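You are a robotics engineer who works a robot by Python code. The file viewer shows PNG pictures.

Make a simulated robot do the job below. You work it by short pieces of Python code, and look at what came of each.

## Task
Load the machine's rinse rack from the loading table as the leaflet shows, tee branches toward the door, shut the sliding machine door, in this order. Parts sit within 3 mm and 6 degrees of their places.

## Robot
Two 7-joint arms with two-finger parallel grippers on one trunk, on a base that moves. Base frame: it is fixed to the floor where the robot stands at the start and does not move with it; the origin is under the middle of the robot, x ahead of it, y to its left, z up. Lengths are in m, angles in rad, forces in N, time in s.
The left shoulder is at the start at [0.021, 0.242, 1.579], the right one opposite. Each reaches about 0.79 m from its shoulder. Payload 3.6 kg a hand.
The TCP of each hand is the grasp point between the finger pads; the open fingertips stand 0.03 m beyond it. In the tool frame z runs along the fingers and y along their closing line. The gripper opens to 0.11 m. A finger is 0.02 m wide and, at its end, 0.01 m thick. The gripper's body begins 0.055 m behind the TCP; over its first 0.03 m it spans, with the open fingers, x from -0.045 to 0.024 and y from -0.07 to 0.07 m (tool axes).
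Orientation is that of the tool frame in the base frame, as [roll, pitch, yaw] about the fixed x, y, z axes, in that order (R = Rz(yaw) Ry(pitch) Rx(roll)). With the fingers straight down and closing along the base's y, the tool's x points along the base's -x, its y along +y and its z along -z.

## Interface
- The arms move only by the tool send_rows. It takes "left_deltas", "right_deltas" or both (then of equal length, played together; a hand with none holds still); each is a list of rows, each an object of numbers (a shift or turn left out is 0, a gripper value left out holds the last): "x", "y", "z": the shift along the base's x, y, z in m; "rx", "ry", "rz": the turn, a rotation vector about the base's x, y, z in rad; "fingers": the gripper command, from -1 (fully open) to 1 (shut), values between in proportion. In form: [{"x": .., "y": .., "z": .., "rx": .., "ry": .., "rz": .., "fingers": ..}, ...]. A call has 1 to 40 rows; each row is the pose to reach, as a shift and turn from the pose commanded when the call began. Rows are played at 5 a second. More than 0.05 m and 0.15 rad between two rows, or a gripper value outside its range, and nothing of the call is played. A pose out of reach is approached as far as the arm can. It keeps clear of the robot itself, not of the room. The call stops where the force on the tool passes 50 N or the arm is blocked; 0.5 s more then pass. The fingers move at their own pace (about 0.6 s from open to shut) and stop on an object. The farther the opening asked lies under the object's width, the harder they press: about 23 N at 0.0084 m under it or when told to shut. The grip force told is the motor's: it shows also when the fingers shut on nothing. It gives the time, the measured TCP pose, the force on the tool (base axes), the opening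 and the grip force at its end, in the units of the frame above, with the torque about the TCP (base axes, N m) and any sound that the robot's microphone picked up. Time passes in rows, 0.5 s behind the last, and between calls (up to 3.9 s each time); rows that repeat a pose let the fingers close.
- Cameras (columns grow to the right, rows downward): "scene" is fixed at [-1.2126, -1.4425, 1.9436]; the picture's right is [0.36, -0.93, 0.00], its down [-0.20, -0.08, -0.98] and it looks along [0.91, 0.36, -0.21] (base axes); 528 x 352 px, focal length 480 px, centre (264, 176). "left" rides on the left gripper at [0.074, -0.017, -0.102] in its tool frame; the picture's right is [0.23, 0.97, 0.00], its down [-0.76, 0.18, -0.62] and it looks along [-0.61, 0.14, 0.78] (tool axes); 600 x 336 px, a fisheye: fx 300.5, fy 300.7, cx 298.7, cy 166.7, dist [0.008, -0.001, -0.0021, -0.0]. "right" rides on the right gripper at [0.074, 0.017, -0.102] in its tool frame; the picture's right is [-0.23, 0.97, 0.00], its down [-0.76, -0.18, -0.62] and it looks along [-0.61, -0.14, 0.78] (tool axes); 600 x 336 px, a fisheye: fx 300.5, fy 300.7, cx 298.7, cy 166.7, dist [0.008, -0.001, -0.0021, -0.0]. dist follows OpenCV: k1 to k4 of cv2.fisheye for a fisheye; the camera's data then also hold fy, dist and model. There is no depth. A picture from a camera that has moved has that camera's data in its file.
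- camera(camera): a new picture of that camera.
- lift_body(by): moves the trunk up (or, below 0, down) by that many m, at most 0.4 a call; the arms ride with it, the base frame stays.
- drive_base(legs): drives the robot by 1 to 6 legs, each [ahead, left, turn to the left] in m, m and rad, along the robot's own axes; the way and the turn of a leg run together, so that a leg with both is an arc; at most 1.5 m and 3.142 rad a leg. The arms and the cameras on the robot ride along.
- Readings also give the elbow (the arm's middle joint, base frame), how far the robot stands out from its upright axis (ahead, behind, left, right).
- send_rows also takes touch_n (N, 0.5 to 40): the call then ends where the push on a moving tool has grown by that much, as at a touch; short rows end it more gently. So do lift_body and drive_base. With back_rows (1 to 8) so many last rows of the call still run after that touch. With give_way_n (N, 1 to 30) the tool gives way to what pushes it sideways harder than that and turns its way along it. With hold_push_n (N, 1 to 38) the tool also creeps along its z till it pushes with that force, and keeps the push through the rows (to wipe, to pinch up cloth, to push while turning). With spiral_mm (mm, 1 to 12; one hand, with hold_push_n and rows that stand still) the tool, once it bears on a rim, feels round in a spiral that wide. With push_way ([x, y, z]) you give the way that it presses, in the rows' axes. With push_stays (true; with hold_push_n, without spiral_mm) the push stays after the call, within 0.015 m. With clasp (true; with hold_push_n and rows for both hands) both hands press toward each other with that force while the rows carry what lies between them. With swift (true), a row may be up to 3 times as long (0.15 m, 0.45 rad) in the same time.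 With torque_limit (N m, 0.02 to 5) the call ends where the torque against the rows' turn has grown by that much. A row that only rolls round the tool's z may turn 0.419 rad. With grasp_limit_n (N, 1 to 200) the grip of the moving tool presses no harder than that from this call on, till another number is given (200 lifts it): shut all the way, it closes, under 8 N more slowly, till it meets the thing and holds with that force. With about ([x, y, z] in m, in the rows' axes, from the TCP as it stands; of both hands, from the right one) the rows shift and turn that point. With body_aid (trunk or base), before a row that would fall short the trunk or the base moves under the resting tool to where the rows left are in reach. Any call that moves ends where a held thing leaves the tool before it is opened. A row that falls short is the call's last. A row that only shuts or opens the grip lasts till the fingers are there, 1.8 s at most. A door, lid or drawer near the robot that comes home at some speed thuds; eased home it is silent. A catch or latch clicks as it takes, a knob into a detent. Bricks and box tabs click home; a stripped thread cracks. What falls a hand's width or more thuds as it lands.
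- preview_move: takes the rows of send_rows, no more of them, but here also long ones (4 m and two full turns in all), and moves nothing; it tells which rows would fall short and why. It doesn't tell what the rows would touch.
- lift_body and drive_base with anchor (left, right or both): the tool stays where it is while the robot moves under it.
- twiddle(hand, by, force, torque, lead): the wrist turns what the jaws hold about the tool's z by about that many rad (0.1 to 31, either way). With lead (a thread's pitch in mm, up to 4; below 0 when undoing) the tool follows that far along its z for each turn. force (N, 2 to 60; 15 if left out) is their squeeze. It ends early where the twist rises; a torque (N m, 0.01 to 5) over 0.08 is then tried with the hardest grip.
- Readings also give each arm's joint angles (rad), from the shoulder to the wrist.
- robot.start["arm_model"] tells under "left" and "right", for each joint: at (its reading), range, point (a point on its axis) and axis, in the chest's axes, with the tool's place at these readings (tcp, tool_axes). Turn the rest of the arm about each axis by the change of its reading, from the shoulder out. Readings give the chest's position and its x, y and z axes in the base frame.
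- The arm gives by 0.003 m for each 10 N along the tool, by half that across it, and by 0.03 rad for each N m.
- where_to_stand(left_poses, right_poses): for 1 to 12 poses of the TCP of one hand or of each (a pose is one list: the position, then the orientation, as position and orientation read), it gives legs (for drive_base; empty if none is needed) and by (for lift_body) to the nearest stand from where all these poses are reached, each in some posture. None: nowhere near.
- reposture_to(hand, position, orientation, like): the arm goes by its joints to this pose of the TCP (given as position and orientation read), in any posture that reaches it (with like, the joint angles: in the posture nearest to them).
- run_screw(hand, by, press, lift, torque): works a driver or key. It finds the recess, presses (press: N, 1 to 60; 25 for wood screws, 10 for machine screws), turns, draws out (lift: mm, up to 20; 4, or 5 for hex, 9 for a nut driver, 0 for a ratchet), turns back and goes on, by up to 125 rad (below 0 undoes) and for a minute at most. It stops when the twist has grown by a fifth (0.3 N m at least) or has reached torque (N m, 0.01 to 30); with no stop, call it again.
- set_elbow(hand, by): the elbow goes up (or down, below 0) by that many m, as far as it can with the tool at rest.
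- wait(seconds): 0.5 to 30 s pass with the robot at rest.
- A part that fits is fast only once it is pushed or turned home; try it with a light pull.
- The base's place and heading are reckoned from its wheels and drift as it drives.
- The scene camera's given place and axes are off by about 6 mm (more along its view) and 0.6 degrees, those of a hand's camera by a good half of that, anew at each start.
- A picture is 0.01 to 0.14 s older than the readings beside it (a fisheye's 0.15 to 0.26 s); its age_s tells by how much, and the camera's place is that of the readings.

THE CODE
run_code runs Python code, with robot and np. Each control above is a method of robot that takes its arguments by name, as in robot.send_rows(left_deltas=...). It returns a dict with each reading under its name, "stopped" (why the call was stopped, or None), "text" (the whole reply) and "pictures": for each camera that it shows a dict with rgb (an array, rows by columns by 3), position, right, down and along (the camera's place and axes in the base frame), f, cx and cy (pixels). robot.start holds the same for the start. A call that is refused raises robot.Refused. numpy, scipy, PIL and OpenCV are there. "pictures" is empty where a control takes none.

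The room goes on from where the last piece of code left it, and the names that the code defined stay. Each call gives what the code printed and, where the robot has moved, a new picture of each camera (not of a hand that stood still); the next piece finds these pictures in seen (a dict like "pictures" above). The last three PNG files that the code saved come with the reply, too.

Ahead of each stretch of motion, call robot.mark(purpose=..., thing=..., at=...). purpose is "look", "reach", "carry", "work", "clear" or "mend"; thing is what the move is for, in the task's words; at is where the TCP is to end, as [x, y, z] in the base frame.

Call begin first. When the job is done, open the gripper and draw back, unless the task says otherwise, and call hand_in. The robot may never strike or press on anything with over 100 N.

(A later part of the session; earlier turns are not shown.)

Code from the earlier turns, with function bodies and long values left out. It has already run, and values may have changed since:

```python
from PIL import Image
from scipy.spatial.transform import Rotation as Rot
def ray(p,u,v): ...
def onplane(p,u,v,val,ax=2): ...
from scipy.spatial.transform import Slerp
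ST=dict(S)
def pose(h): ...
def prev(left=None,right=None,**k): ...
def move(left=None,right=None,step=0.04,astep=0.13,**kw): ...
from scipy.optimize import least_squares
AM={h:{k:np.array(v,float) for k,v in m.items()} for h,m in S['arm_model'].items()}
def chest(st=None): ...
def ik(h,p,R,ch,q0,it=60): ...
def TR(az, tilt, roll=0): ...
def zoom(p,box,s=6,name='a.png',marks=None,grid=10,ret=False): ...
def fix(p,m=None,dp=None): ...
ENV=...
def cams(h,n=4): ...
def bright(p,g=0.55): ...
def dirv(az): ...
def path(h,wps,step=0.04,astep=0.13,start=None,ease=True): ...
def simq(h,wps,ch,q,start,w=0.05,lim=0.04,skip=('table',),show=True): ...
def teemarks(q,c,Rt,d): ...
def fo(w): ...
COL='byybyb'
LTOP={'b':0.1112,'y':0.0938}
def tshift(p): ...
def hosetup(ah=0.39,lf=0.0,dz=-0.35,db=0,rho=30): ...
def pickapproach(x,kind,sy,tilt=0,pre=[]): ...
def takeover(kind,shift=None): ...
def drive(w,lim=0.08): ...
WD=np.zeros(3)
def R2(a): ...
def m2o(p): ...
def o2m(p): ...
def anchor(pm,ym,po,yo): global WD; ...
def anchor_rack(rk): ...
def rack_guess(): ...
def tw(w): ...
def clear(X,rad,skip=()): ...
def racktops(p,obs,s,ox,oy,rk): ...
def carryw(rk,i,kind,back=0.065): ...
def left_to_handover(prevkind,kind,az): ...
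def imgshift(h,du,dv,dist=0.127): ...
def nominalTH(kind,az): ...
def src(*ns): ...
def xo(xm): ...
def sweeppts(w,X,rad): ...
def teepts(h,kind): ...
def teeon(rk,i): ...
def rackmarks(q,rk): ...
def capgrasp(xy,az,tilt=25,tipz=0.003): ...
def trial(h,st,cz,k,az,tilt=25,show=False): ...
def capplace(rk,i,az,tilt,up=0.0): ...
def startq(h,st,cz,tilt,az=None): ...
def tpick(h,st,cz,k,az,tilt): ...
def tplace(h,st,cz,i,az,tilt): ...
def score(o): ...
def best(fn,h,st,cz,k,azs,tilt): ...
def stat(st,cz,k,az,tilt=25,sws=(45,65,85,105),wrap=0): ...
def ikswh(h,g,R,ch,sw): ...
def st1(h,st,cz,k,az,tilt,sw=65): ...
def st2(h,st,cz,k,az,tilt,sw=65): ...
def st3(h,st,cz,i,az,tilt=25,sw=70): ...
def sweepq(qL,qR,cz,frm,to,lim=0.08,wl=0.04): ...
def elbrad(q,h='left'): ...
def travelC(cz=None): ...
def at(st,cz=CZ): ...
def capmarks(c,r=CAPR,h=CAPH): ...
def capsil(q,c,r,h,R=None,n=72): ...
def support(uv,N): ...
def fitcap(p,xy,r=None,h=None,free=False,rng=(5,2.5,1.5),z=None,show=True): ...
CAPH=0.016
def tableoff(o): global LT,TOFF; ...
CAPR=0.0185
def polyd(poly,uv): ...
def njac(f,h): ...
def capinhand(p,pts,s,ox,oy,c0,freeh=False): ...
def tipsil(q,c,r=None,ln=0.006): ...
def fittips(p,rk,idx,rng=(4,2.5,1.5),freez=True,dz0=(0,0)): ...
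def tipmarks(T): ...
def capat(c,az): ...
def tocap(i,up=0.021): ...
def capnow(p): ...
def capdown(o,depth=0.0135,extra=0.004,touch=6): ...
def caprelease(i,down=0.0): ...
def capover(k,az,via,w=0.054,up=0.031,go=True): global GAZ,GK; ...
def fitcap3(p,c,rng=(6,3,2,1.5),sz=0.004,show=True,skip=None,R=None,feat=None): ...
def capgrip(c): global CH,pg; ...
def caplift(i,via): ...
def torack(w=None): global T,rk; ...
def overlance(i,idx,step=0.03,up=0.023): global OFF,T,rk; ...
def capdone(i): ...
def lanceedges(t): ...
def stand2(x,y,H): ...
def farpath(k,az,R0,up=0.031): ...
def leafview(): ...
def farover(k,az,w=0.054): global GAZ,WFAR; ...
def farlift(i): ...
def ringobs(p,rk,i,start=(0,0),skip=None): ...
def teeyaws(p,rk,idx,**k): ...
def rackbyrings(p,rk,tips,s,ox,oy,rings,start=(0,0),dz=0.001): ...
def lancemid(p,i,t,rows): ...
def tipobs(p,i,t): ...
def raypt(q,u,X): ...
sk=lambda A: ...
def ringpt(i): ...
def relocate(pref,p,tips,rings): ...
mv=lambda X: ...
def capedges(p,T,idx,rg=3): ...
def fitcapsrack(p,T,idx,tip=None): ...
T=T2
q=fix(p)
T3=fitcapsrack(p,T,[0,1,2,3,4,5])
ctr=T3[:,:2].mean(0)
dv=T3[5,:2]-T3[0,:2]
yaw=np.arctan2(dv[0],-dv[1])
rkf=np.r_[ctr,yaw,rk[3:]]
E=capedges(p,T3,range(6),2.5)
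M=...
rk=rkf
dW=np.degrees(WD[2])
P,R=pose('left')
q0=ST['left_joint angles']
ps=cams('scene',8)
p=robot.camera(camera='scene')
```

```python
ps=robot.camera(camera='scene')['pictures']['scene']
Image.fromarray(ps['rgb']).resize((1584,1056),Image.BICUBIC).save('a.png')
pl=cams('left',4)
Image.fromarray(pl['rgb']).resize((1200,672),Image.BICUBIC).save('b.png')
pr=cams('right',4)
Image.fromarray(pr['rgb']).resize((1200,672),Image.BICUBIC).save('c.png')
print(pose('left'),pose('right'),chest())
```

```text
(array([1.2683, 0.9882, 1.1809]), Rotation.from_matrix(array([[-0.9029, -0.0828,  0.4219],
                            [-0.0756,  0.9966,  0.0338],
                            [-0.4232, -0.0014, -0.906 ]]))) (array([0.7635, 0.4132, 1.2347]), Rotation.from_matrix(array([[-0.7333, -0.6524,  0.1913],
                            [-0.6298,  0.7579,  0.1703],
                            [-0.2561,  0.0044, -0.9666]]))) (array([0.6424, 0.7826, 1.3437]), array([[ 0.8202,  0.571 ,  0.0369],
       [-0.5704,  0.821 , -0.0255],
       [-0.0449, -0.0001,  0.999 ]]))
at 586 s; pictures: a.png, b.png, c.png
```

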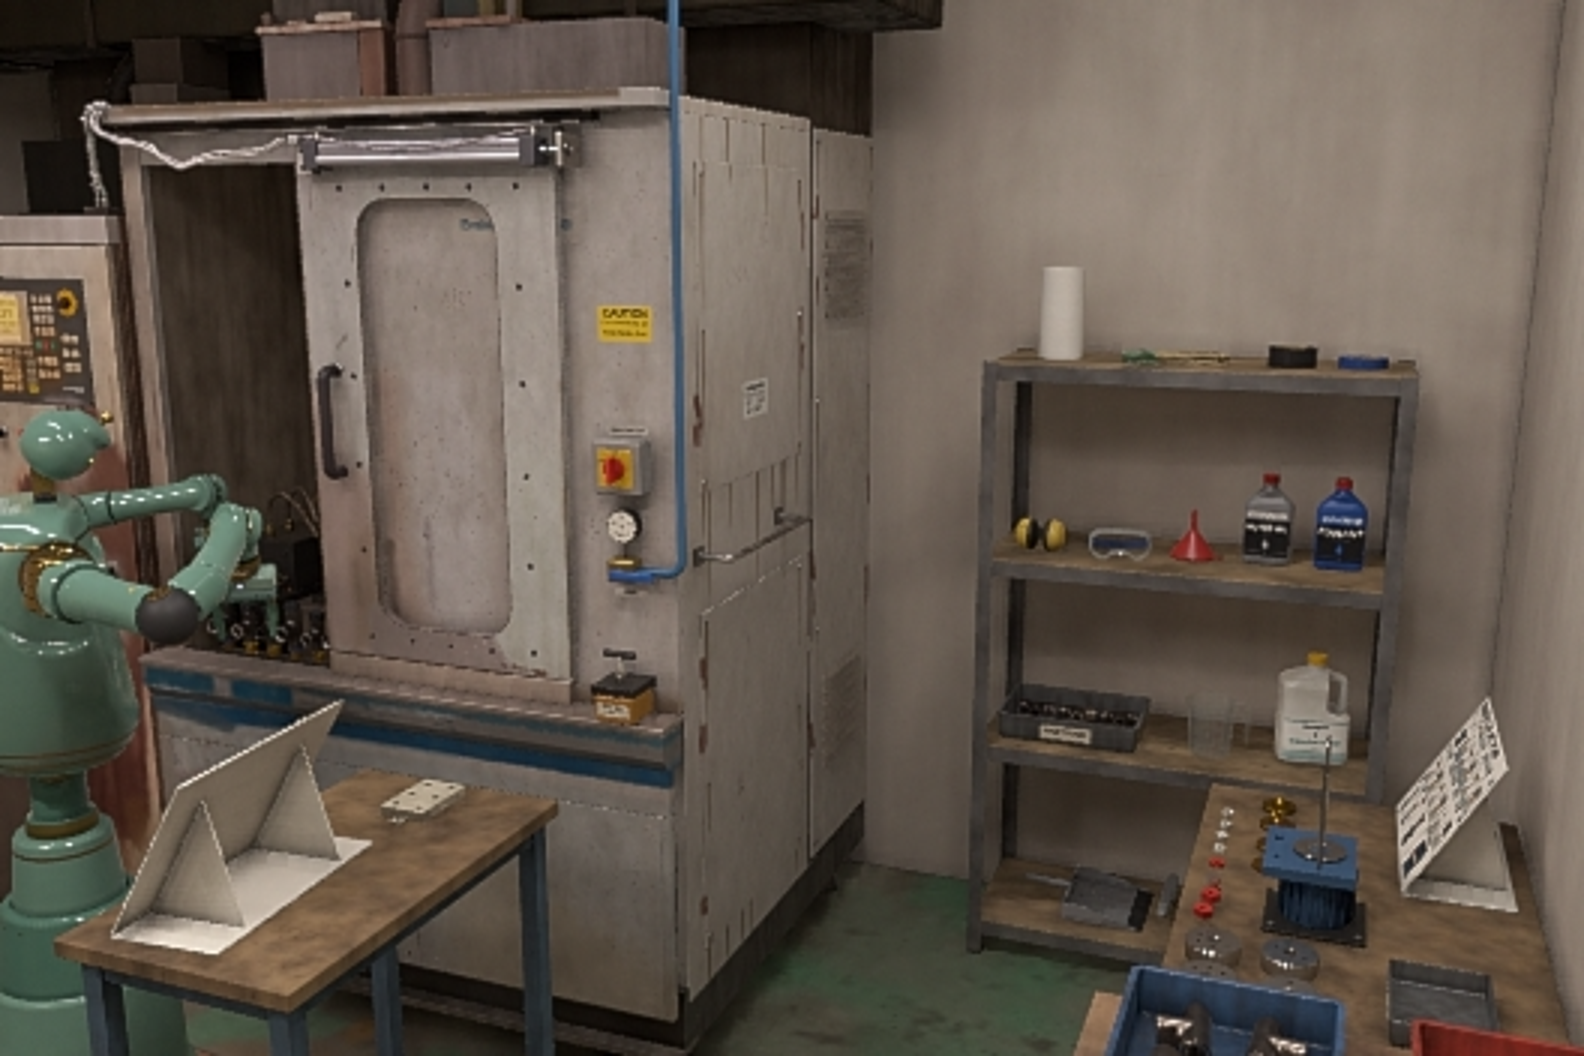

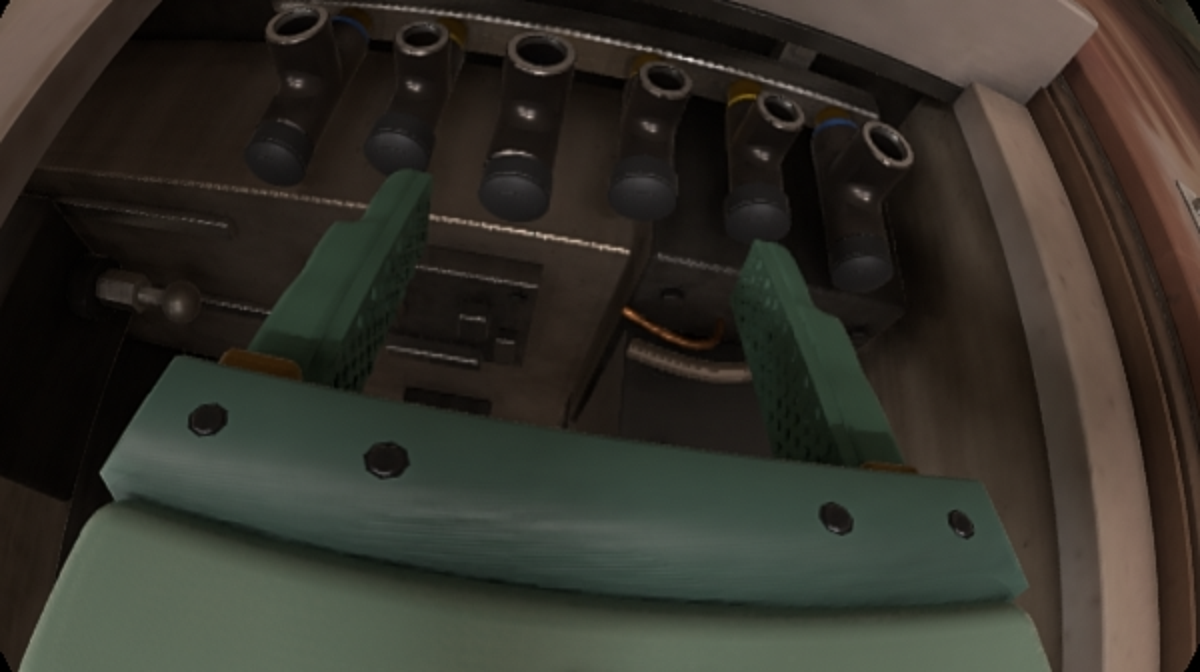

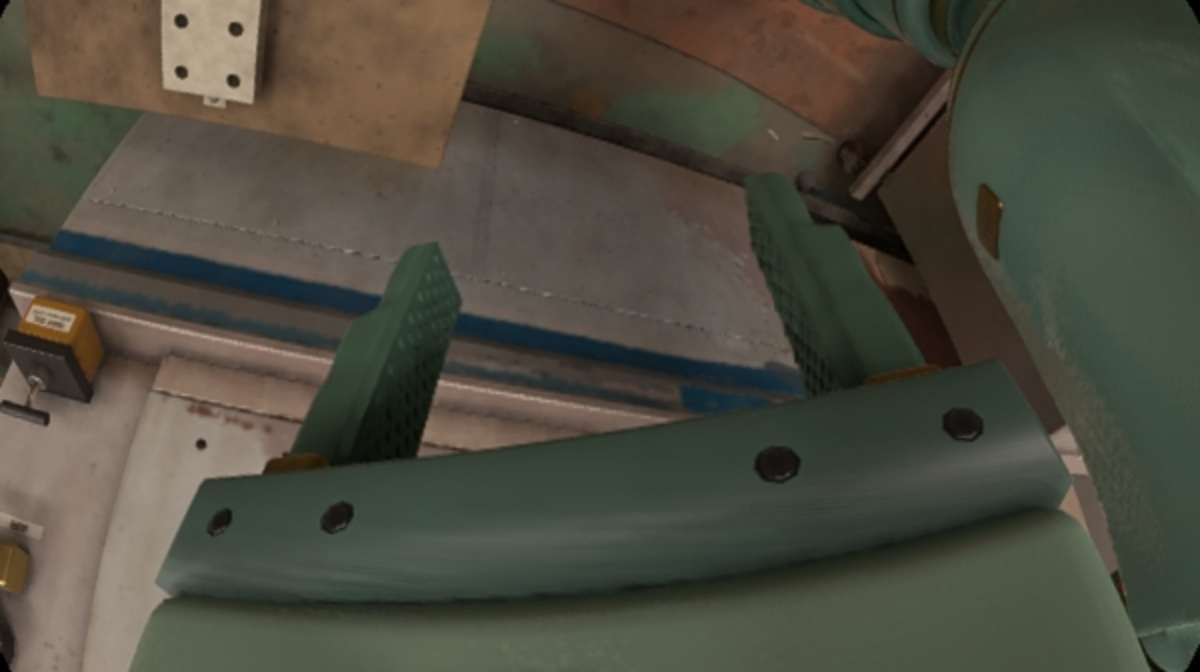

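```python
print(AM['left']['range'])
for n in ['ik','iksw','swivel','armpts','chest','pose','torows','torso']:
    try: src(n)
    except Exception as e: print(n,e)
print(ST.keys())
pss=[robot.camera(camera='scene')['pictures']['scene'] for _ in range(8)]
ps=dict(pss[-1]); ps['rgb']=np.round(np.mean([p['rgb'] for p in pss],0)).astype(np.uint8)
zoom(ps,(30,100,140,230),8,'a.png',marks=[np.array([[1.30,0.62,1.38],[1.30,0.62,1.63]])])
```

```text
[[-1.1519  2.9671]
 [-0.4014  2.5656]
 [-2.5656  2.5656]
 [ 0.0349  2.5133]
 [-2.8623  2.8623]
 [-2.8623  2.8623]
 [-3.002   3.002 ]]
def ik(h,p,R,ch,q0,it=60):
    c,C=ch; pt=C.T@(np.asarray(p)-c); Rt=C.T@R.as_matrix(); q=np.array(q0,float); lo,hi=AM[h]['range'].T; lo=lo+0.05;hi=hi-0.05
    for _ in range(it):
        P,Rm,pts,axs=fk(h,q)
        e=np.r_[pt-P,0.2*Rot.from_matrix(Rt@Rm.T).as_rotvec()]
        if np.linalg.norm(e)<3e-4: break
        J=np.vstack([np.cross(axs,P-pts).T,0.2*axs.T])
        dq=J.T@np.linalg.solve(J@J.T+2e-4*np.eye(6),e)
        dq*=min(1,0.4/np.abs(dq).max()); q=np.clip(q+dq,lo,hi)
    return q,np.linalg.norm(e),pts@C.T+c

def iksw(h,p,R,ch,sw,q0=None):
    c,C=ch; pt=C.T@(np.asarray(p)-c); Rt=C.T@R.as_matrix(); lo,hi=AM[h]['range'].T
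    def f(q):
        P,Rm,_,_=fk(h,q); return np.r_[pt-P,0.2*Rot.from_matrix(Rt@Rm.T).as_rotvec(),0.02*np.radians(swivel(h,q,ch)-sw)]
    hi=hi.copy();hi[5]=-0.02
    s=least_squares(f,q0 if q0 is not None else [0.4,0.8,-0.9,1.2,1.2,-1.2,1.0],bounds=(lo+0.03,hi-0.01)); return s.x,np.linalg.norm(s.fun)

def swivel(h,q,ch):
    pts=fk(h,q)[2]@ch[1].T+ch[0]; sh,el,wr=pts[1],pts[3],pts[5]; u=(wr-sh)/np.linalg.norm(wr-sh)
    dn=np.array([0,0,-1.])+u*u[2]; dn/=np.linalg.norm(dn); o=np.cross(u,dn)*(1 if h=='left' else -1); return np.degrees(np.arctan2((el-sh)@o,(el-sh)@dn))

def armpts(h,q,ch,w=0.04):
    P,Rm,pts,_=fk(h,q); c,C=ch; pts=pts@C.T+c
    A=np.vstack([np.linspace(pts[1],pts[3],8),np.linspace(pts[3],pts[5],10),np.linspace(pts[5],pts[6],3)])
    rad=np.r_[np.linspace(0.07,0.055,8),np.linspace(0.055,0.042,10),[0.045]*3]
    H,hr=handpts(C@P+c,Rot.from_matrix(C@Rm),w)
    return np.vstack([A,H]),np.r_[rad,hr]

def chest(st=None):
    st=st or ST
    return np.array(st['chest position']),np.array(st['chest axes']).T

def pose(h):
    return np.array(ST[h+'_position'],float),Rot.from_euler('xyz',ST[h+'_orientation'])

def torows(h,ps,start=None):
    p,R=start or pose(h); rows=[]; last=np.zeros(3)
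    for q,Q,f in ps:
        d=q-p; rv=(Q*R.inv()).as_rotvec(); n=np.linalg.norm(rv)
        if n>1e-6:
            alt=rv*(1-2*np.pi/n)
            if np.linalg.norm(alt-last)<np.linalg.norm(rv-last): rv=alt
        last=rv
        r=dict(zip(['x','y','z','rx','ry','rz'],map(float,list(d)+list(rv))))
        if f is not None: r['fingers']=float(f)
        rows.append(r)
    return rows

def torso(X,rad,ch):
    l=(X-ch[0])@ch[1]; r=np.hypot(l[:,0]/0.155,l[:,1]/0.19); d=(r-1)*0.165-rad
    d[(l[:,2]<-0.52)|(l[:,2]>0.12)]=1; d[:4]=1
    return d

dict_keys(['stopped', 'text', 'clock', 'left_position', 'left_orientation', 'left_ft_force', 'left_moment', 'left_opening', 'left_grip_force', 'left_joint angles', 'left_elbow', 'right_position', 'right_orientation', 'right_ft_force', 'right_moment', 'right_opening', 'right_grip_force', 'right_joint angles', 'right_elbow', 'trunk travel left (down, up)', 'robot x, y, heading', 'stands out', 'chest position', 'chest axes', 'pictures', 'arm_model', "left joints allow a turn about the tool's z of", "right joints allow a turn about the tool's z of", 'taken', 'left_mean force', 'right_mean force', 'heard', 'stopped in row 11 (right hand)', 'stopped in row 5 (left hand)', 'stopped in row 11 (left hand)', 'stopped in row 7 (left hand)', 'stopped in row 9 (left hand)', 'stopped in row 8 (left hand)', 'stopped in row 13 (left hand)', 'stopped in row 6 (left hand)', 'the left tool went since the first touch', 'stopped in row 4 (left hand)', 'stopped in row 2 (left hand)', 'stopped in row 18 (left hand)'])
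at 586 s; pictures: a.png
```

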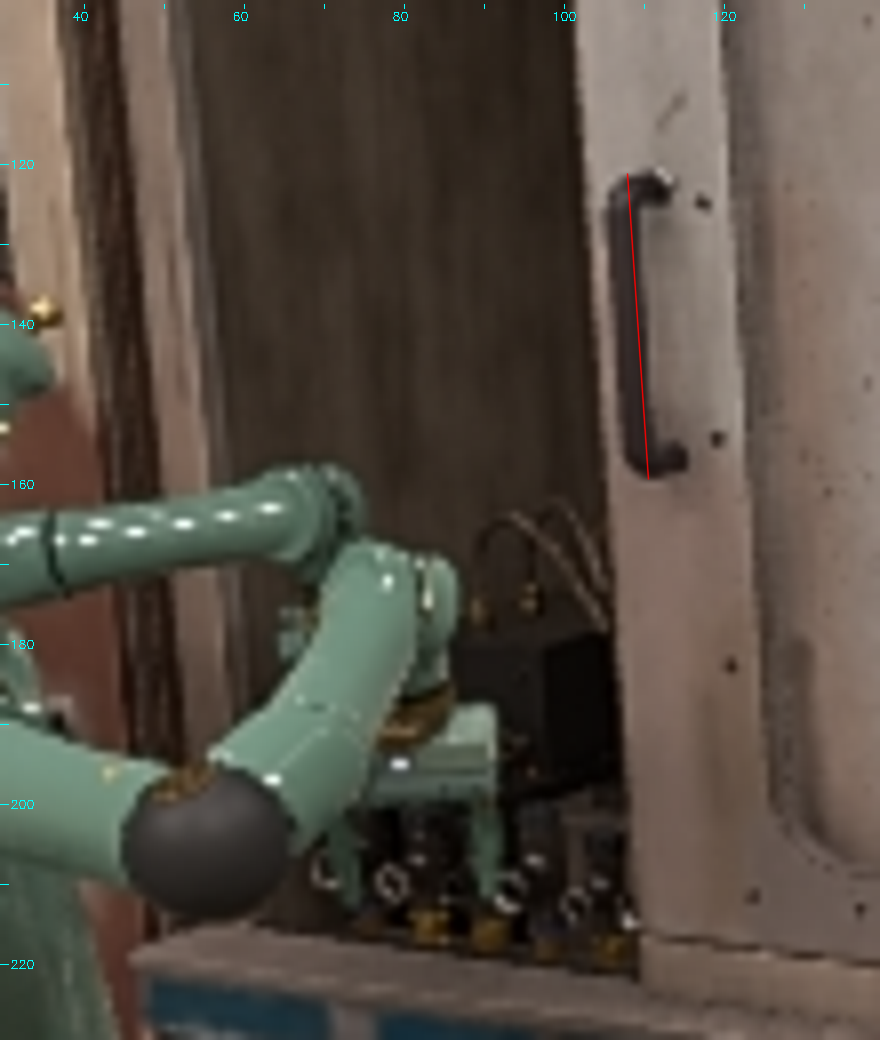

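```python
q0=np.array(ST['left_joint angles']); ch=chest()
lo,hi=AM['left']['range'].T
res=[]
for tilt in (45,55,65,75,85):
  for z in (1.44,1.50):
    for az in (-35,-25,-15,-5,5):
        Rg=TR(az+dW,tilt)
        g=m2o([1.295,0.625,z]); e=m2o([1.295,1.10,z]); pre=g-0.09*dirv(az+dW)
        W=[(m2o([1.23,0.78,1.33]),TR(dW+az/2,(25+tilt)/2)),(pre,Rg),(g,Rg),(e,Rg)]
        q=q0.copy(); qs=[];em=0
        for p,R,f in path('left',W):
            q,er,pts=ik('left',p,R,ch,q); qs.append(q); em=max(em,er)
        qs=np.array(qs); mg=np.minimum(qs-lo,hi-qs).min(0)
        print(tilt,z,az,'err',round(em,4),'mg',mg.argmin(),round(mg.min(),2),'dqmax',round(np.abs(np.diff(qs,axis=0)).max(),2),'q6',np.round([qs[:,5].min(),qs[:,5].max()],2),'q4',np.round([qs[:,3].min(),qs[:,3].max()],2),'qend',np.round(q,2),'elb',np.round(o2m(pts[3]),2))
```

```text
45 1.44 -35 err 0.0003 mg 5 0.05 dqmax 0.28 q6 [-2.81 -2.01] q4 [1.55 2.22] qend [ 0.05  1.4   1.29  1.55  2.6  -2.81  1.05] elb [1.07 1.16 1.31]
45 1.44 -25 err 0.0003 mg 5 0.05 dqmax 0.28 q6 [-2.81 -2.03] q4 [1.61 2.21] qend [ 0.07  1.38  1.26  1.64  2.49 -2.81  1.2 ] elb [1.07 1.16 1.3 ]
45 1.44 -15 err 0.0003 mg 5 0.05 dqmax 0.48 q6 [-2.81 -2.05] q4 [1.57 2.2 ] qend [ 0.04  1.37  1.26  1.72  2.4  -2.81  1.35] elb [1.07 1.16 1.3 ]
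45 1.44 -5 err 0.0003 mg 5 0.05 dqmax 0.25 q6 [-2.81 -2.07] q4 [1.51 2.19] qend [ 1.6   1.9  -0.71  1.79  2.1  -2.08  1.1 ] elb [0.99 1.21 1.36]
45 1.44 5 err 0.0003 mg 5 0.05 dqmax 0.29 q6 [-2.81 -2.09] q4 [1.43 2.18] qend [ 2.    1.77 -0.98  1.83  2.1  -2.44  1.46] elb [1.03 1.19 1.34]
45 1.5 -35 err 0.0123 mg 5 0.05 dqmax 0.28 q6 [-2.81 -2.01] q4 [1.36 2.22] qend [ 2.28  1.55 -0.93  1.36  2.67 -2.81  1.09] elb [1.07 1.16 1.37]
45 1.5 -25 err 0.0003 mg 5 0.05 dqmax 0.2 q6 [-2.81 -2.03] q4 [1.43 2.21] qend [ 1.51  1.57 -0.2   1.46  2.52 -2.77  1.17] elb [1.07 1.16 1.36]
45 1.5 -15 err 0.0003 mg 5 0.05 dqmax 0.22 q6 [-2.81 -2.05] q4 [1.39 2.2 ] qend [ 1.8   1.58 -0.52  1.55  2.43 -2.77  1.32] elb [1.07 1.16 1.36]
45 1.5 -5 err 0.0151 mg 5 0.05 dqmax 0.25 q6 [-2.81 -2.07] q4 [1.33 2.19] qend [ 2.42  1.57 -1.16  1.61  2.42 -2.81  1.56] elb [1.07 1.16 1.36]
45 1.5 5 err 0.2644 mg 0 0.05 dqmax 0.89 q6 [-2.81 -2.09] q4 [1.24 2.18] qend [ 2.92  1.52 -2.18  1.72  2.81 -2.81  2.95] elb [1.08 1.15 1.37]
55 1.44 -35 err 0.0003 mg 5 0.05 dqmax 0.31 q6 [-2.81 -1.99] q4 [1.63 2.28] qend [ 0.38  1.27  1.14  1.63  2.5  -2.81  1.01] elb [1.08 1.14 1.28]
55 1.44 -25 err 0.0003 mg 5 0.05 dqmax 0.29 q6 [-2.81 -2.01] q4 [1.74 2.27] qend [ 0.39  1.24  1.12  1.74  2.37 -2.81  1.13] elb [1.09 1.14 1.27]
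55 1.44 -15 err 0.0003 mg 5 0.05 dqmax 0.27 q6 [-2.81 -2.03] q4 [1.72 2.26] qend [ 0.38  1.23  1.09  1.84  2.24 -2.81  1.26] elb [1.09 1.13 1.27]
55 1.44 -5 err 0.0003 mg 5 0.05 dqmax 0.38 q6 [-2.81 -1.59] q4 [1.65 2.25] qend [ 1.49  2.1  -0.77  1.91  1.91 -1.59  0.93] elb [0.94 1.23 1.37]
55 1.44 5 err 0.0003 mg 5 0.05 dqmax 0.32 q6 [-2.81 -2.01] q4 [1.56 2.23] qend [ 1.82  1.92 -0.92  1.97  1.83 -2.01  1.26] elb [0.99 1.21 1.34]
55 1.5 -35 err 0.0003 mg 5 0.05 dqmax 0.29 q6 [-2.81 -1.99] q4 [1.47 2.28] qend [ 0.81  1.43  0.71  1.47  2.53 -2.81  1.04] elb [1.09 1.15 1.33]
55 1.5 -25 err 0.0003 mg 5 0.05 dqmax 0.28 q6 [-2.81 -2.01] q4 [1.59 2.27] qend [ 0.76  1.41  0.75  1.59  2.41 -2.81  1.17] elb [1.09 1.14 1.33]
55 1.5 -15 err 0.0003 mg 5 0.05 dqmax 0.31 q6 [-2.81 -2.03] q4 [1.56 2.26] qend [ 0.71  1.41  0.76  1.68  2.3  -2.81  1.3 ] elb [1.09 1.14 1.32]
55 1.5 -5 err 0.0003 mg 5 0.05 dqmax 0.27 q6 [-2.81 -2.05] q4 [1.49 2.25] qend [ 1.65  1.79 -0.55  1.75  2.02 -2.15  1.1 ] elb [1.02 1.2  1.36]
55 1.5 5 err 0.0003 mg 5 0.05 dqmax 0.32 q6 [-2.81 -2.08] q4 [1.39 2.23] qend [ 2.11  1.67 -0.94  1.81  2.   -2.48  1.42] elb [1.05 1.18 1.35]
65 1.44 -35 err 0.0002 mg 5 0.06 dqmax 0.21 q6 [-2.8  -1.96] q4 [1.71 2.34] qend [ 0.57  1.14  1.13  1.71  2.4  -2.8   0.94] elb [1.1  1.11 1.25]
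65 1.44 -25 err 0.0003 mg 5 0.05 dqmax 0.33 q6 [-2.81 -1.98] q4 [1.83 2.33] qend [ 0.61  1.09  1.09  1.83  2.25 -2.81  1.04] elb [1.11 1.1  1.24]
65 1.44 -15 err 0.0003 mg 5 0.05 dqmax 0.28 q6 [-2.81 -2.01] q4 [1.84 2.32] qend [ 0.57  1.08  1.07  1.94  2.05 -2.74  1.08] elb [1.1  1.1  1.24]
65 1.44 -5 err 0.0003 mg 5 0.05 dqmax 0.43 q6 [-2.81 -1.23] q4 [1.77 2.3 ] qend [ 1.48  2.22 -0.88  2.02  1.72 -1.23  0.87] elb [0.9  1.23 1.38]
65 1.44 5 err 0.0003 mg 5 0.05 dqmax 0.35 q6 [-2.81 -1.77] q4 [1.67 2.28] qend [ 1.93  2.   -1.06  2.08  1.61 -1.77  1.18] elb [0.97 1.22 1.32]
65 1.5 -35 err 0.0003 mg 5 0.05 dqmax 0.27 q6 [-2.81 -1.96] q4 [1.57 2.34] qend [ 0.88  1.28  0.83  1.57  2.43 -2.81  1.  ] elb [1.11 1.12 1.31]
65 1.5 -25 err 0.0003 mg 5 0.05 dqmax 0.29 q6 [-2.81 -1.98] q4 [1.69 2.33] qend [ 0.87  1.25  0.82  1.69  2.28 -2.81  1.1 ] elb [1.11 1.11 1.3 ]
65 1.5 -15 err 0.0003 mg 5 0.05 dqmax 0.31 q6 [-2.81 -2.01] q4 [1.7  2.32] qend [ 0.85  1.23  0.8   1.8   2.13 -2.81  1.19] elb [1.11 1.11 1.29]
65 1.5 -5 err 0.0003 mg 5 0.05 dqmax 0.43 q6 [-2.81 -1.63] q4 [1.63 2.3 ] qend [ 1.55  2.01 -0.65  1.88  1.84 -1.63  0.93] elb [0.96 1.22 1.37]
65 1.5 5 err 0.0003 mg 5 0.05 dqmax 0.35 q6 [-2.81 -2.05] q4 [1.52 2.28] qend [ 1.92  1.82 -0.85  1.94  1.74 -2.05  1.22] elb [1.01 1.2  1.34]
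75 1.44 -35 err 0.0003 mg 3 0.12 dqmax 0.2 q6 [-2.53 -1.93] q4 [1.78 2.4 ] qend [ 0.41  1.07  1.28  1.78  2.15 -2.38  0.59] elb [1.09 1.11 1.22]
75 1.44 -25 err 0.0003 mg 5 0.07 dqmax 0.29 q6 [-2.8  -1.94] q4 [1.91 2.39] qend [ 0.39  1.03  1.27  1.91  1.96 -2.32  0.65] elb [1.09 1.11 1.21]
75 1.44 -15 err 0.0003 mg 5 0.05 dqmax 0.32 q6 [-2.81 -0.75] q4 [1.94 2.38] qend [ 1.48  2.35 -1.01  2.02  1.76 -0.75  0.48] elb [0.86 1.24 1.38]
75 1.44 -5 err 0.0002 mg 5 0.05 dqmax 0.31 q6 [-2.81 -1.13] q4 [1.86 2.36] qend [ 1.72  2.22 -1.05  2.11  1.49 -1.13  0.88] elb [0.9  1.24 1.33]
75 1.44 5 err 0.0003 mg 5 0.05 dqmax 0.39 q6 [-2.81 -1.74] q4 [1.75 2.34] qend [ 2.39  2.04 -1.4   2.18  1.39 -1.74  1.09] elb [0.98 1.2  1.26]
75 1.5 -35 err 0.0003 mg 3 0.12 dqmax 0.21 q6 [-2.61 -1.93] q4 [1.66 2.4 ] qend [ 0.84  1.18  0.97  1.66  2.23 -2.61  0.79] elb [1.12 1.1  1.28]
75 1.5 -25 err 0.0003 mg 5 0.05 dqmax 0.34 q6 [-2.81 -1.96] q4 [1.79 2.39] qend [ 0.83  1.14  0.96  1.79  2.05 -2.59  0.85] elb [1.12 1.1  1.27]
75 1.5 -15 err 0.0003 mg 5 0.05 dqmax 0.47 q6 [-2.81 -1.11] q4 [1.82 2.38] qend [ 1.56  2.19 -0.8   1.9   1.87 -1.11  0.55] elb [0.91 1.23 1.37]
75 1.5 -5 err 0.0003 mg 5 0.05 dqmax 0.31 q6 [-2.81 -1.37] q4 [1.74 2.36] qend [ 1.69  2.08 -0.82  1.99  1.64 -1.37  0.88] elb [0.94 1.23 1.35]
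75 1.5 5 err 0.0003 mg 5 0.05 dqmax 0.39 q6 [-2.81 -1.7 ] q4 [1.63 2.33] qend [ 1.88  1.95 -0.91  2.05  1.51 -1.7   1.14] elb [0.98 1.22 1.33]
85 1.44 -35 err 0.0002 mg 3 0.06 dqmax 0.34 q6 [-2.45 -1.4 ] q4 [1.83 2.46] qend [ 0.09  1.    1.45  1.83  2.03 -1.89  0.3 ] elb [1.05 1.13 1.19]
85 1.44 -25 err 0.0139 mg 1 0.05 dqmax 0.36 q6 [-2.7   0.28] q4 [1.97 2.45] qend [ 1.09  2.52 -1.16  1.97  0.34  0.28  1.49] elb [0.84 1.21 1.47]
85 1.44 -15 err 0.0003 mg 5 0.05 dqmax 0.28 q6 [-2.81 -0.42] q4 [2.01 2.43] qend [ 1.47  2.41 -1.13  2.08  1.48 -0.42  0.55] elb [0.85 1.24 1.38]
85 1.44 -5 err 0.0003 mg 5 0.05 dqmax 0.34 q6 [-2.81 -1.05] q4 [1.92 2.41] qend [ 2.01  2.24 -1.26  2.18  1.26 -1.05  0.86] elb [0.91 1.23 1.28]
85 1.44 5 err 0.0003 mg 0 0.05 dqmax 0.43 q6 [-2.81 -1.72] q4 [1.81 2.41] qend [ 2.92  2.15 -1.76  2.25  1.18 -1.72  0.89] elb [1.01 1.16 1.19]
85 1.5 -35 err 0.0002 mg 3 0.06 dqmax 0.22 q6 [-2.49 -1.74] q4 [1.73 2.45] qend [ 0.55  1.13  1.2   1.73  2.05 -2.19  0.5 ] elb [1.1  1.11 1.25]
85 1.5 -25 err 0.0003 mg 3 0.07 dqmax 0.43 q6 [-2.78 -1.67] q4 [1.87 2.44] qend [ 0.51  1.1   1.2   1.87  1.85 -2.13  0.56] elb [1.1  1.11 1.24]
85 1.5 -15 err 0.0003 mg 5 0.05 dqmax 0.28 q6 [-2.81 -0.86] q4 [1.91 2.43] qend [ 1.67  2.23 -0.95  1.98  1.68 -0.86  0.53] elb [0.9  1.24 1.35]
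85 1.5 -5 err 0.0003 mg 5 0.05 dqmax 0.34 q6 [-2.81 -1.27] q4 [1.83 2.41] qend [ 2.01  2.08 -1.07  2.08  1.43 -1.27  0.85] elb [0.95 1.23 1.3 ]
85 1.5 5 err 0.0003 mg 5 0.05 dqmax 0.43 q6 [-2.81 -1.62] q4 [1.72 2.38] qend [ 2.33  1.97 -1.29  2.14  1.29 -1.62  1.05] elb [0.99 1.21 1.28]
at 586 s; pictures: none, as the robot has not moved
```

```python
p0=robot.start['pictures']['scene']
zoom(p0,(0,60,130,240),6,'a.png')
zoom(ps,(0,60,130,240),6,'b.png')
for x in (1.2,1.25,1.3,1.35,1.4):
    print(x,onplane(ps,35,138,x,0),onplane(ps,108.2,140,x,0))
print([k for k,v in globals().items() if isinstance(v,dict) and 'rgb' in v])
```

```text
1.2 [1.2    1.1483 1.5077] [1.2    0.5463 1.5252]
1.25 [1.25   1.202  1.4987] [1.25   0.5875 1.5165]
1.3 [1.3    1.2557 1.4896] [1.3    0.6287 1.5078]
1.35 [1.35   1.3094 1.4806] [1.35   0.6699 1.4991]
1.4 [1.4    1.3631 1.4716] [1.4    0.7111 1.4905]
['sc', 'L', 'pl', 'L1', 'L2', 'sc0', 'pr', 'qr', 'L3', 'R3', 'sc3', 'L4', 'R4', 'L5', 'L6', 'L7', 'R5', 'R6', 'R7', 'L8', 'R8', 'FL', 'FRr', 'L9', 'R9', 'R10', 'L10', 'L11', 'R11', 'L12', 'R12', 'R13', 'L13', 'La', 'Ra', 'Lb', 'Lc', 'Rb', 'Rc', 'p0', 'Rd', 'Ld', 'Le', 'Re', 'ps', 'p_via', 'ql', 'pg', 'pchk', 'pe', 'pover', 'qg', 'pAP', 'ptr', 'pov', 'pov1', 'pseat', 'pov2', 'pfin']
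at 586 s; pictures: a.png, b.png
```

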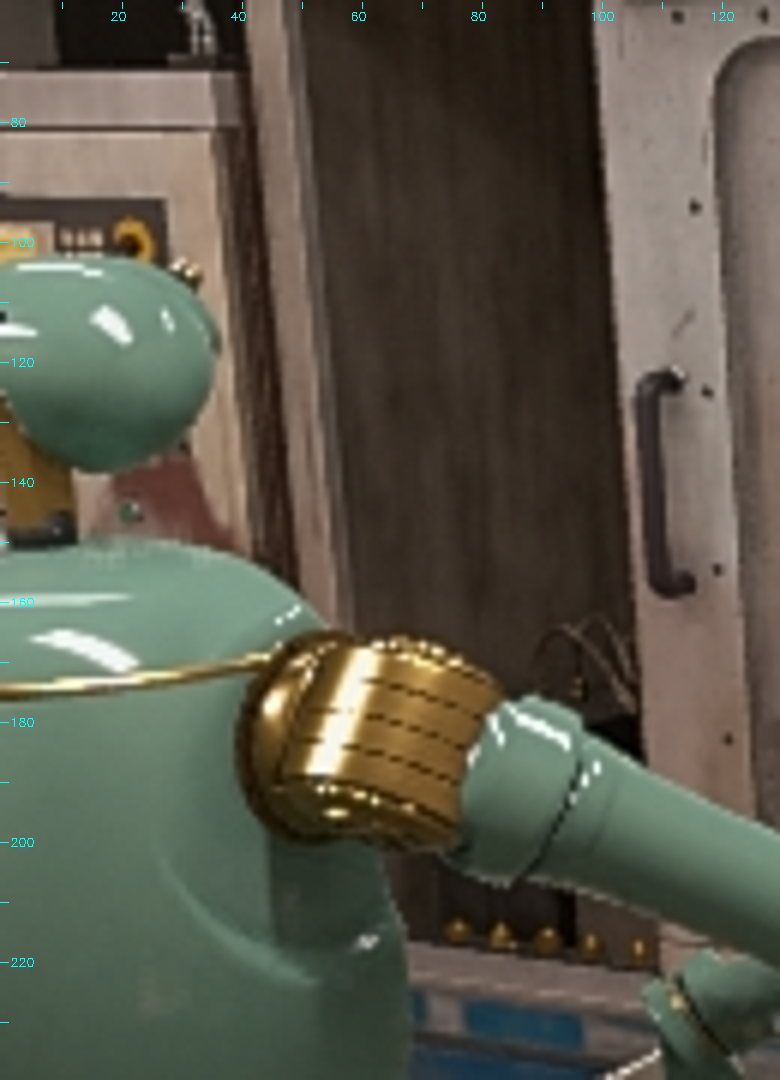

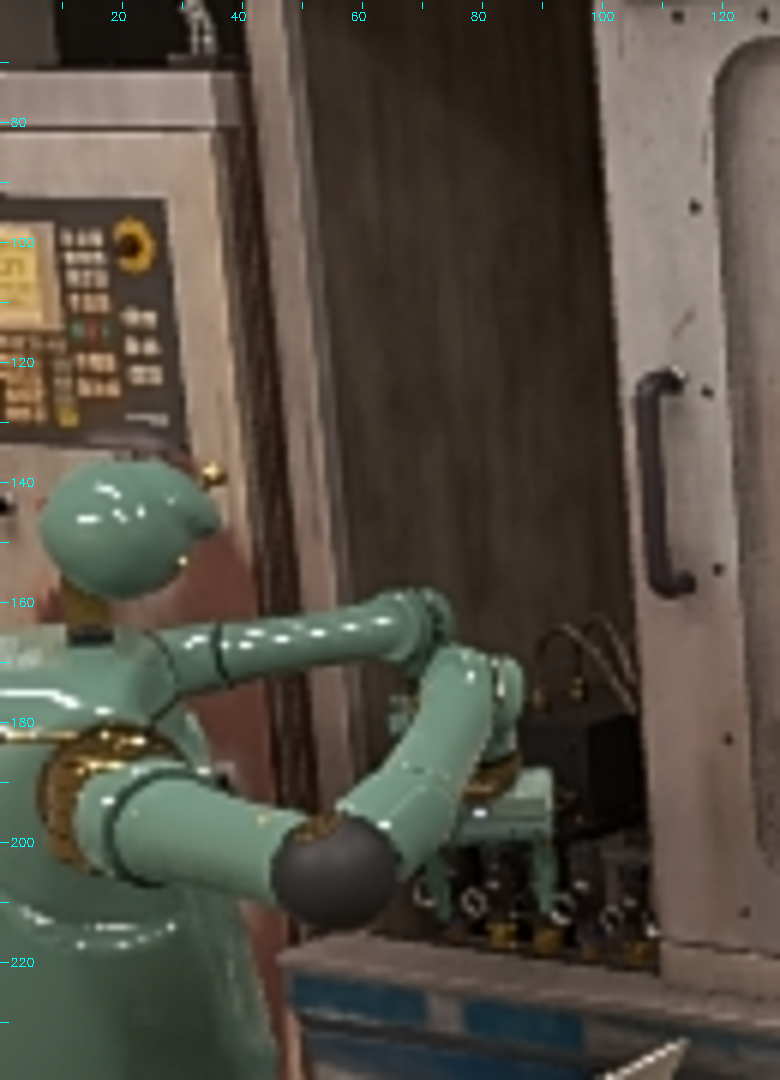

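```python
q0=np.array(ST['left_joint angles']); ch=chest()
for (tilt,z,az,az2) in [(80,1.47,-30,-30),(80,1.47,-28,-12),(80,1.47,-25,-25),(75,1.46,-30,-15),(85,1.48,-28,-28)]:
    Rg=TR(az+dW,tilt)
    g=m2o([1.295,0.625,z]); e=m2o([1.295,1.10,z]); pre=g-0.11*dirv(az+dW)
    A=[(m2o([1.245,0.80,1.33]),TR(dW+az/2,(25+tilt)/2)),(pre,Rg)]
    print('==',tilt,z,az,az2)
    q,st,_,_=simq('left',A,ch,q0,None,w=0.08,lim=0.08)
    q,st,_,_=simq('left',[(g,Rg)],ch,q,st,w=0.06,lim=0.06,skip=('table','handle'))
    q,st,_,_=simq('left',[(e,TR(az2+dW,tilt))],ch,q,st,w=0.025,lim=0.08,skip=('table','handle'))
    prev(left=A+[(g,Rg),(e,TR(az2+dW,tilt))],step=0.045)
```

```text
== 80 1.47 -30 -30
left n 12 err 0.0003 q [ 1.33  0.71 -0.5   2.36  1.46 -2.54  1.83] elb [1.12 1.   1.29] jm 3 0.09 q6max -1.91 {'handle': (0.049, 21, 11)}
left n 5 err 0.0002 q [ 1.28  0.62 -0.5   1.99  0.95 -1.97  1.3 ] elb [1.11 0.97 1.27] jm 3 0.27 q6max -1.97 {'door': (-0.001, 21, 4)}
left n 14 err 0.0002 q [ 0.43  1.09  1.26  1.83  2.   -2.23  0.56] elb [1.02 1.19 1.23] jm 3 0.27 q6max -1.78 {'door': (0.009, 21, 0), 'wallL': (0.074, 21, 13), 'ctrl': (0.045, 37, 12), 'jamb': (0.036, 21, 13)}
every row is in reach
== 80 1.47 -28 -12
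left n 12 err 0.0003 q [ 1.36  0.69 -0.54  2.35  1.49 -2.62  1.92] elb [1.12 0.99 1.3 ] jm 3 0.1 q6max -1.92 {'handle': (0.05, 21, 11)}
left n 5 err 0.0002 q [ 1.3   0.62 -0.53  1.98  0.94 -2.01  1.35] elb [1.11 0.97 1.28] jm 3 0.28 q6max -2.01 {'door': (-0.001, 21, 4)}
left n 14 err 0.0003 q [ 0.49  1.03  1.15  2.03  1.66 -2.24  0.72] elb [1.03 1.17 1.22] jm 3 0.23 q6max -1.92 {'door': (0.01, 21, 0), 'wallL': (0.071, 21, 13), 'ctrl': (0.059, 21, 13), 'jamb': (0.035, 21, 13)}
every row is in reach
== 80 1.47 -25 -25
left n 12 err 0.0003 q [ 1.41  0.67 -0.62  2.34  1.56 -2.76  2.08] elb [1.12 0.98 1.31] jm 5 0.09 q6max -1.93 {'handle': (0.049, 25, 6)}
left n 5 err 0.0003 q [ 1.32  0.61 -0.58  1.97  0.93 -2.06  1.42] elb [1.12 0.97 1.28] jm 3 0.29 q6max -2.06 {'door': (0.001, 21, 4)}
left n 14 err 0.0002 q [ 0.43  1.07  1.25  1.89  1.9  -2.21  0.6 ] elb [1.02 1.18 1.22] jm 3 0.25 q6max -1.78 {'door': (0.011, 21, 0), 'wallL': (0.073, 21, 13), 'ctrl': (0.052, 37, 13), 'jamb': (0.035, 21, 13)}
every row is in reach
== 75 1.46 -30 -15
left n 12 err 0.0003 q [ 1.37  0.73 -0.52  2.34  1.63 -2.63  1.95] elb [1.12 1.   1.3 ] jm 3 0.12 q6max -1.93 {'handle': (0.05, 21, 11)}
left n 5 err 0.0002 q [ 1.27  0.56 -0.44  1.96  1.03 -2.1   1.31] elb [1.11 0.96 1.27] jm 3 0.3 q6max -2.1 {'door': (-0.001, 21, 4)}
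left n 14 err 0.0002 q [ 0.6   1.03  1.1   1.98  1.82 -2.46  0.82] elb [1.04 1.16 1.23] jm 3 0.26 q6max -2.16 {'door': (0.01, 21, 0), 'wallL': (0.071, 21, 13), 'ctrl': (0.061, 22, 13), 'jamb': (0.036, 21, 13)}
every row is in reach
== 85 1.48 -28 -28
left n 13 err 0.0003 q [ 1.34  0.7  -0.54  2.37  1.31 -2.5   1.8 ] elb [1.12 0.99 1.29] jm 3 0.07 q6max -1.9 {'handle': (0.048, 25, 7)}
left n 5 err 0.0002 q [ 1.32  0.68 -0.61  2.    0.86 -1.89  1.36] elb [1.12 0.99 1.29] jm 3 0.26 q6max -1.89 {'door': (-0.001, 21, 4)}
left n 14 err 0.0002 q [ 0.35  1.07  1.31  1.87  1.9  -2.04  0.48] elb [1.01 1.19 1.22] jm 3 0.25 q6max -1.47 {'door': (0.01, 21, 0), 'wallL': (0.073, 21, 13), 'ctrl': (0.051, 37, 12), 'jamb': (0.036, 21, 13)}
every row is in reach
at 586 s; pictures: scene
```

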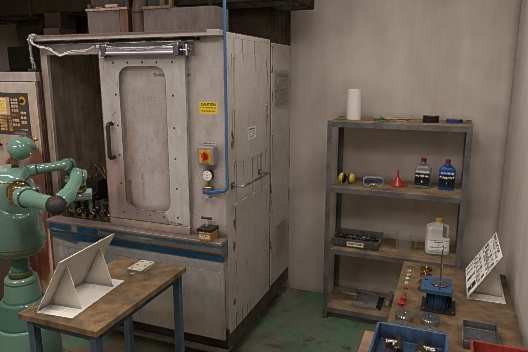

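```python
tilt,z,az=80,1.48,-27
Rg=TR(az+dW,tilt)
g=m2o([1.295,0.625,z]); pre=g-0.105*dirv(az+dW)
A=[(m2o([1.24,0.80,1.33]),TR(dW+az/2,(25+tilt)/2),fo(0.07)),(pre,Rg,fo(0.07))]
robot.mark(purpose='reach',thing='sliding machine door handle',at=[float(v) for v in g])
r=move(left=A,step=0.035)
ph=cams('left',6)
Image.fromarray(ph['rgb']).resize((1200,672),Image.BICUBIC).save('a.png')
print(o2m(pose('left')[0]))
```

```text
t 589.6 stopped: None base [0.6276, 0.7912, -0.607] chest [0.6426, 0.7819, 1.3417]
  left [1.1669, 0.7572, 1.4812] [-3.127, 1.392, 2.773] F [-0.8, -0.3, 0.2] M [-0.05, -0.05, 0.02] open 0.0698 0.0 q [1.4, 0.77, -0.574, 2.306, 1.431, -2.477, 1.847] elb [1.1066, 1.0053, 1.3108]
  | left joints allow a turn about the tool's z of: [4.887, -2.618]
[1.2035 0.6736 1.4812]
at 590 s; pictures: scene, left, a.png
```

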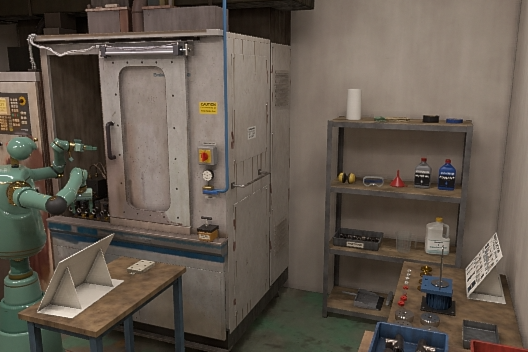

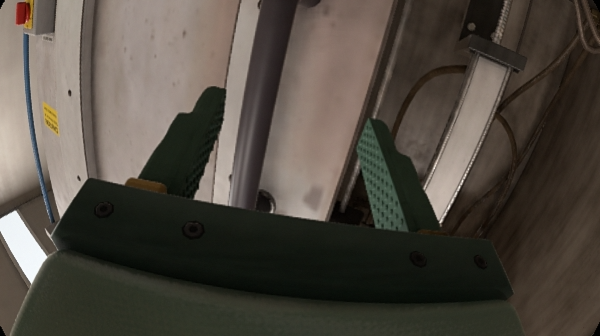

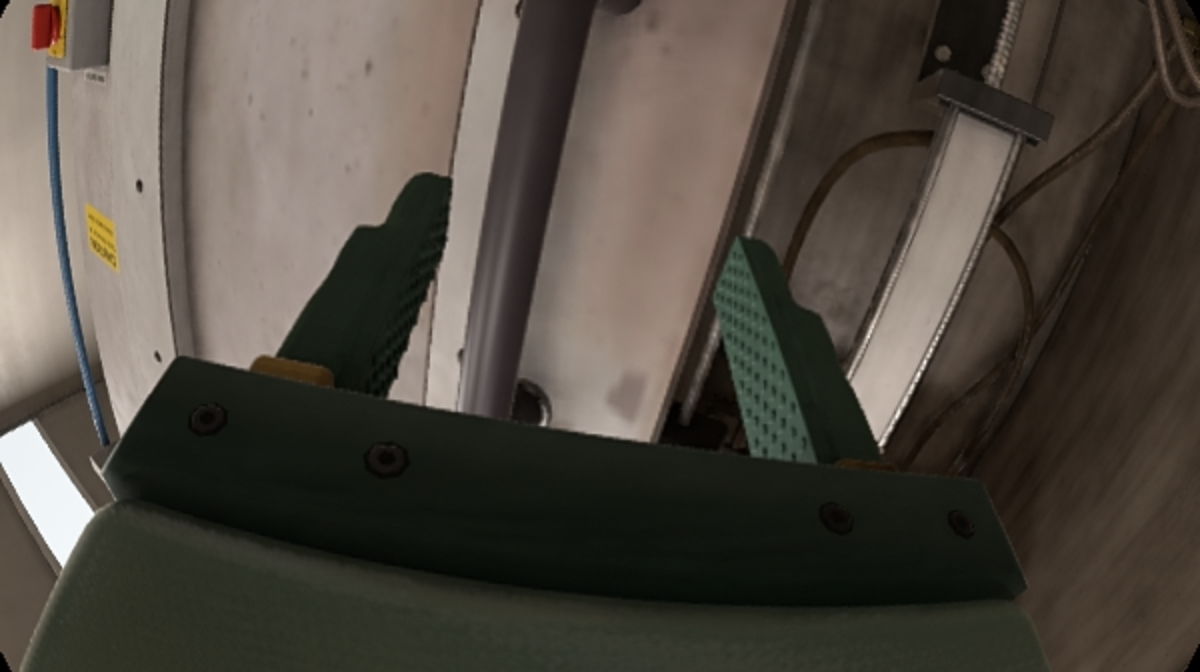

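```python
pss=[robot.camera(camera='scene')['pictures']['scene'] for _ in range(10)]
ps2=dict(pss[-1]); ps2['rgb']=np.round(np.mean([p['rgb'] for p in pss],0)).astype(np.uint8)
P,R=pose('left')
tips=[o2m(P+R.apply([0,s*0.04,0.03])) for s in (1,-1)]
zoom(ps2,(60,110,130,170),14,'a.png',marks=tips+[np.array([[1.30,0.625,1.38],[1.30,0.625,1.63]])])
zoom(bright(ph) if False else ph,(200,0,420,230),5,'b.png')
pf=fix(ph)
print(pf['position'],o2m(pf['position']))
def azm(u,v):
    d=ray(pf,u,v); return np.degrees(np.arctan2(d[1],d[0]))-dW, np.degrees(np.arcsin(d[2]))
g_=ph['f32'].mean(2)
for v in (20,40,60,80,100,120,140,160,180):
    row=g_[v]; d=np.gradient(row)
    ul=int(262-0.165*v); ur=int(297-0.21*v)
    a=np.arange(ul-8,ul+9); b=np.arange(ur-8,ur+9)
    i=a[d[a].argmin()]; j=b[d[b].argmax()]
    w=np.abs(d[i-2:i+3]); ui=(w*np.arange(i-2,i+3)).sum()/w.sum()
    w=np.abs(d[j-2:j+3]); uj=(w*np.arange(j-2,j+3)).sum()/w.sum()
    print(v,round(ui,1),round(uj,1),np.round(azm(ui,v),2),np.round(azm(uj,v),2))
```

```text
[1.0565 0.7855 1.4271] [1.0958 0.7111 1.4271]
20 257.3 292.9 [-31.88   1.69] [-25.51   0.41]
40 253.2 288.4 [-31.88   5.53] [-25.49   4.29]
60 249.6 283.8 [-31.84   9.36] [-25.5    8.17]
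80 245.9 279.7 [-31.86  13.19] [-25.46  12.04]
100 242.3 275.4 [-31.89  17.03] [-25.46  15.93]
120 239.1 271.2 [-31.88  20.85] [-25.48  19.81]
140 236.0 267.2 [-31.89  24.68] [-25.46  23.68]
160 233.2 263.2 [-31.87  28.49] [-25.48  27.56]
180 229.0 259.3 [-32.23  32.34] [-25.5   31.43]
at 590 s; pictures: a.png, b.png
```

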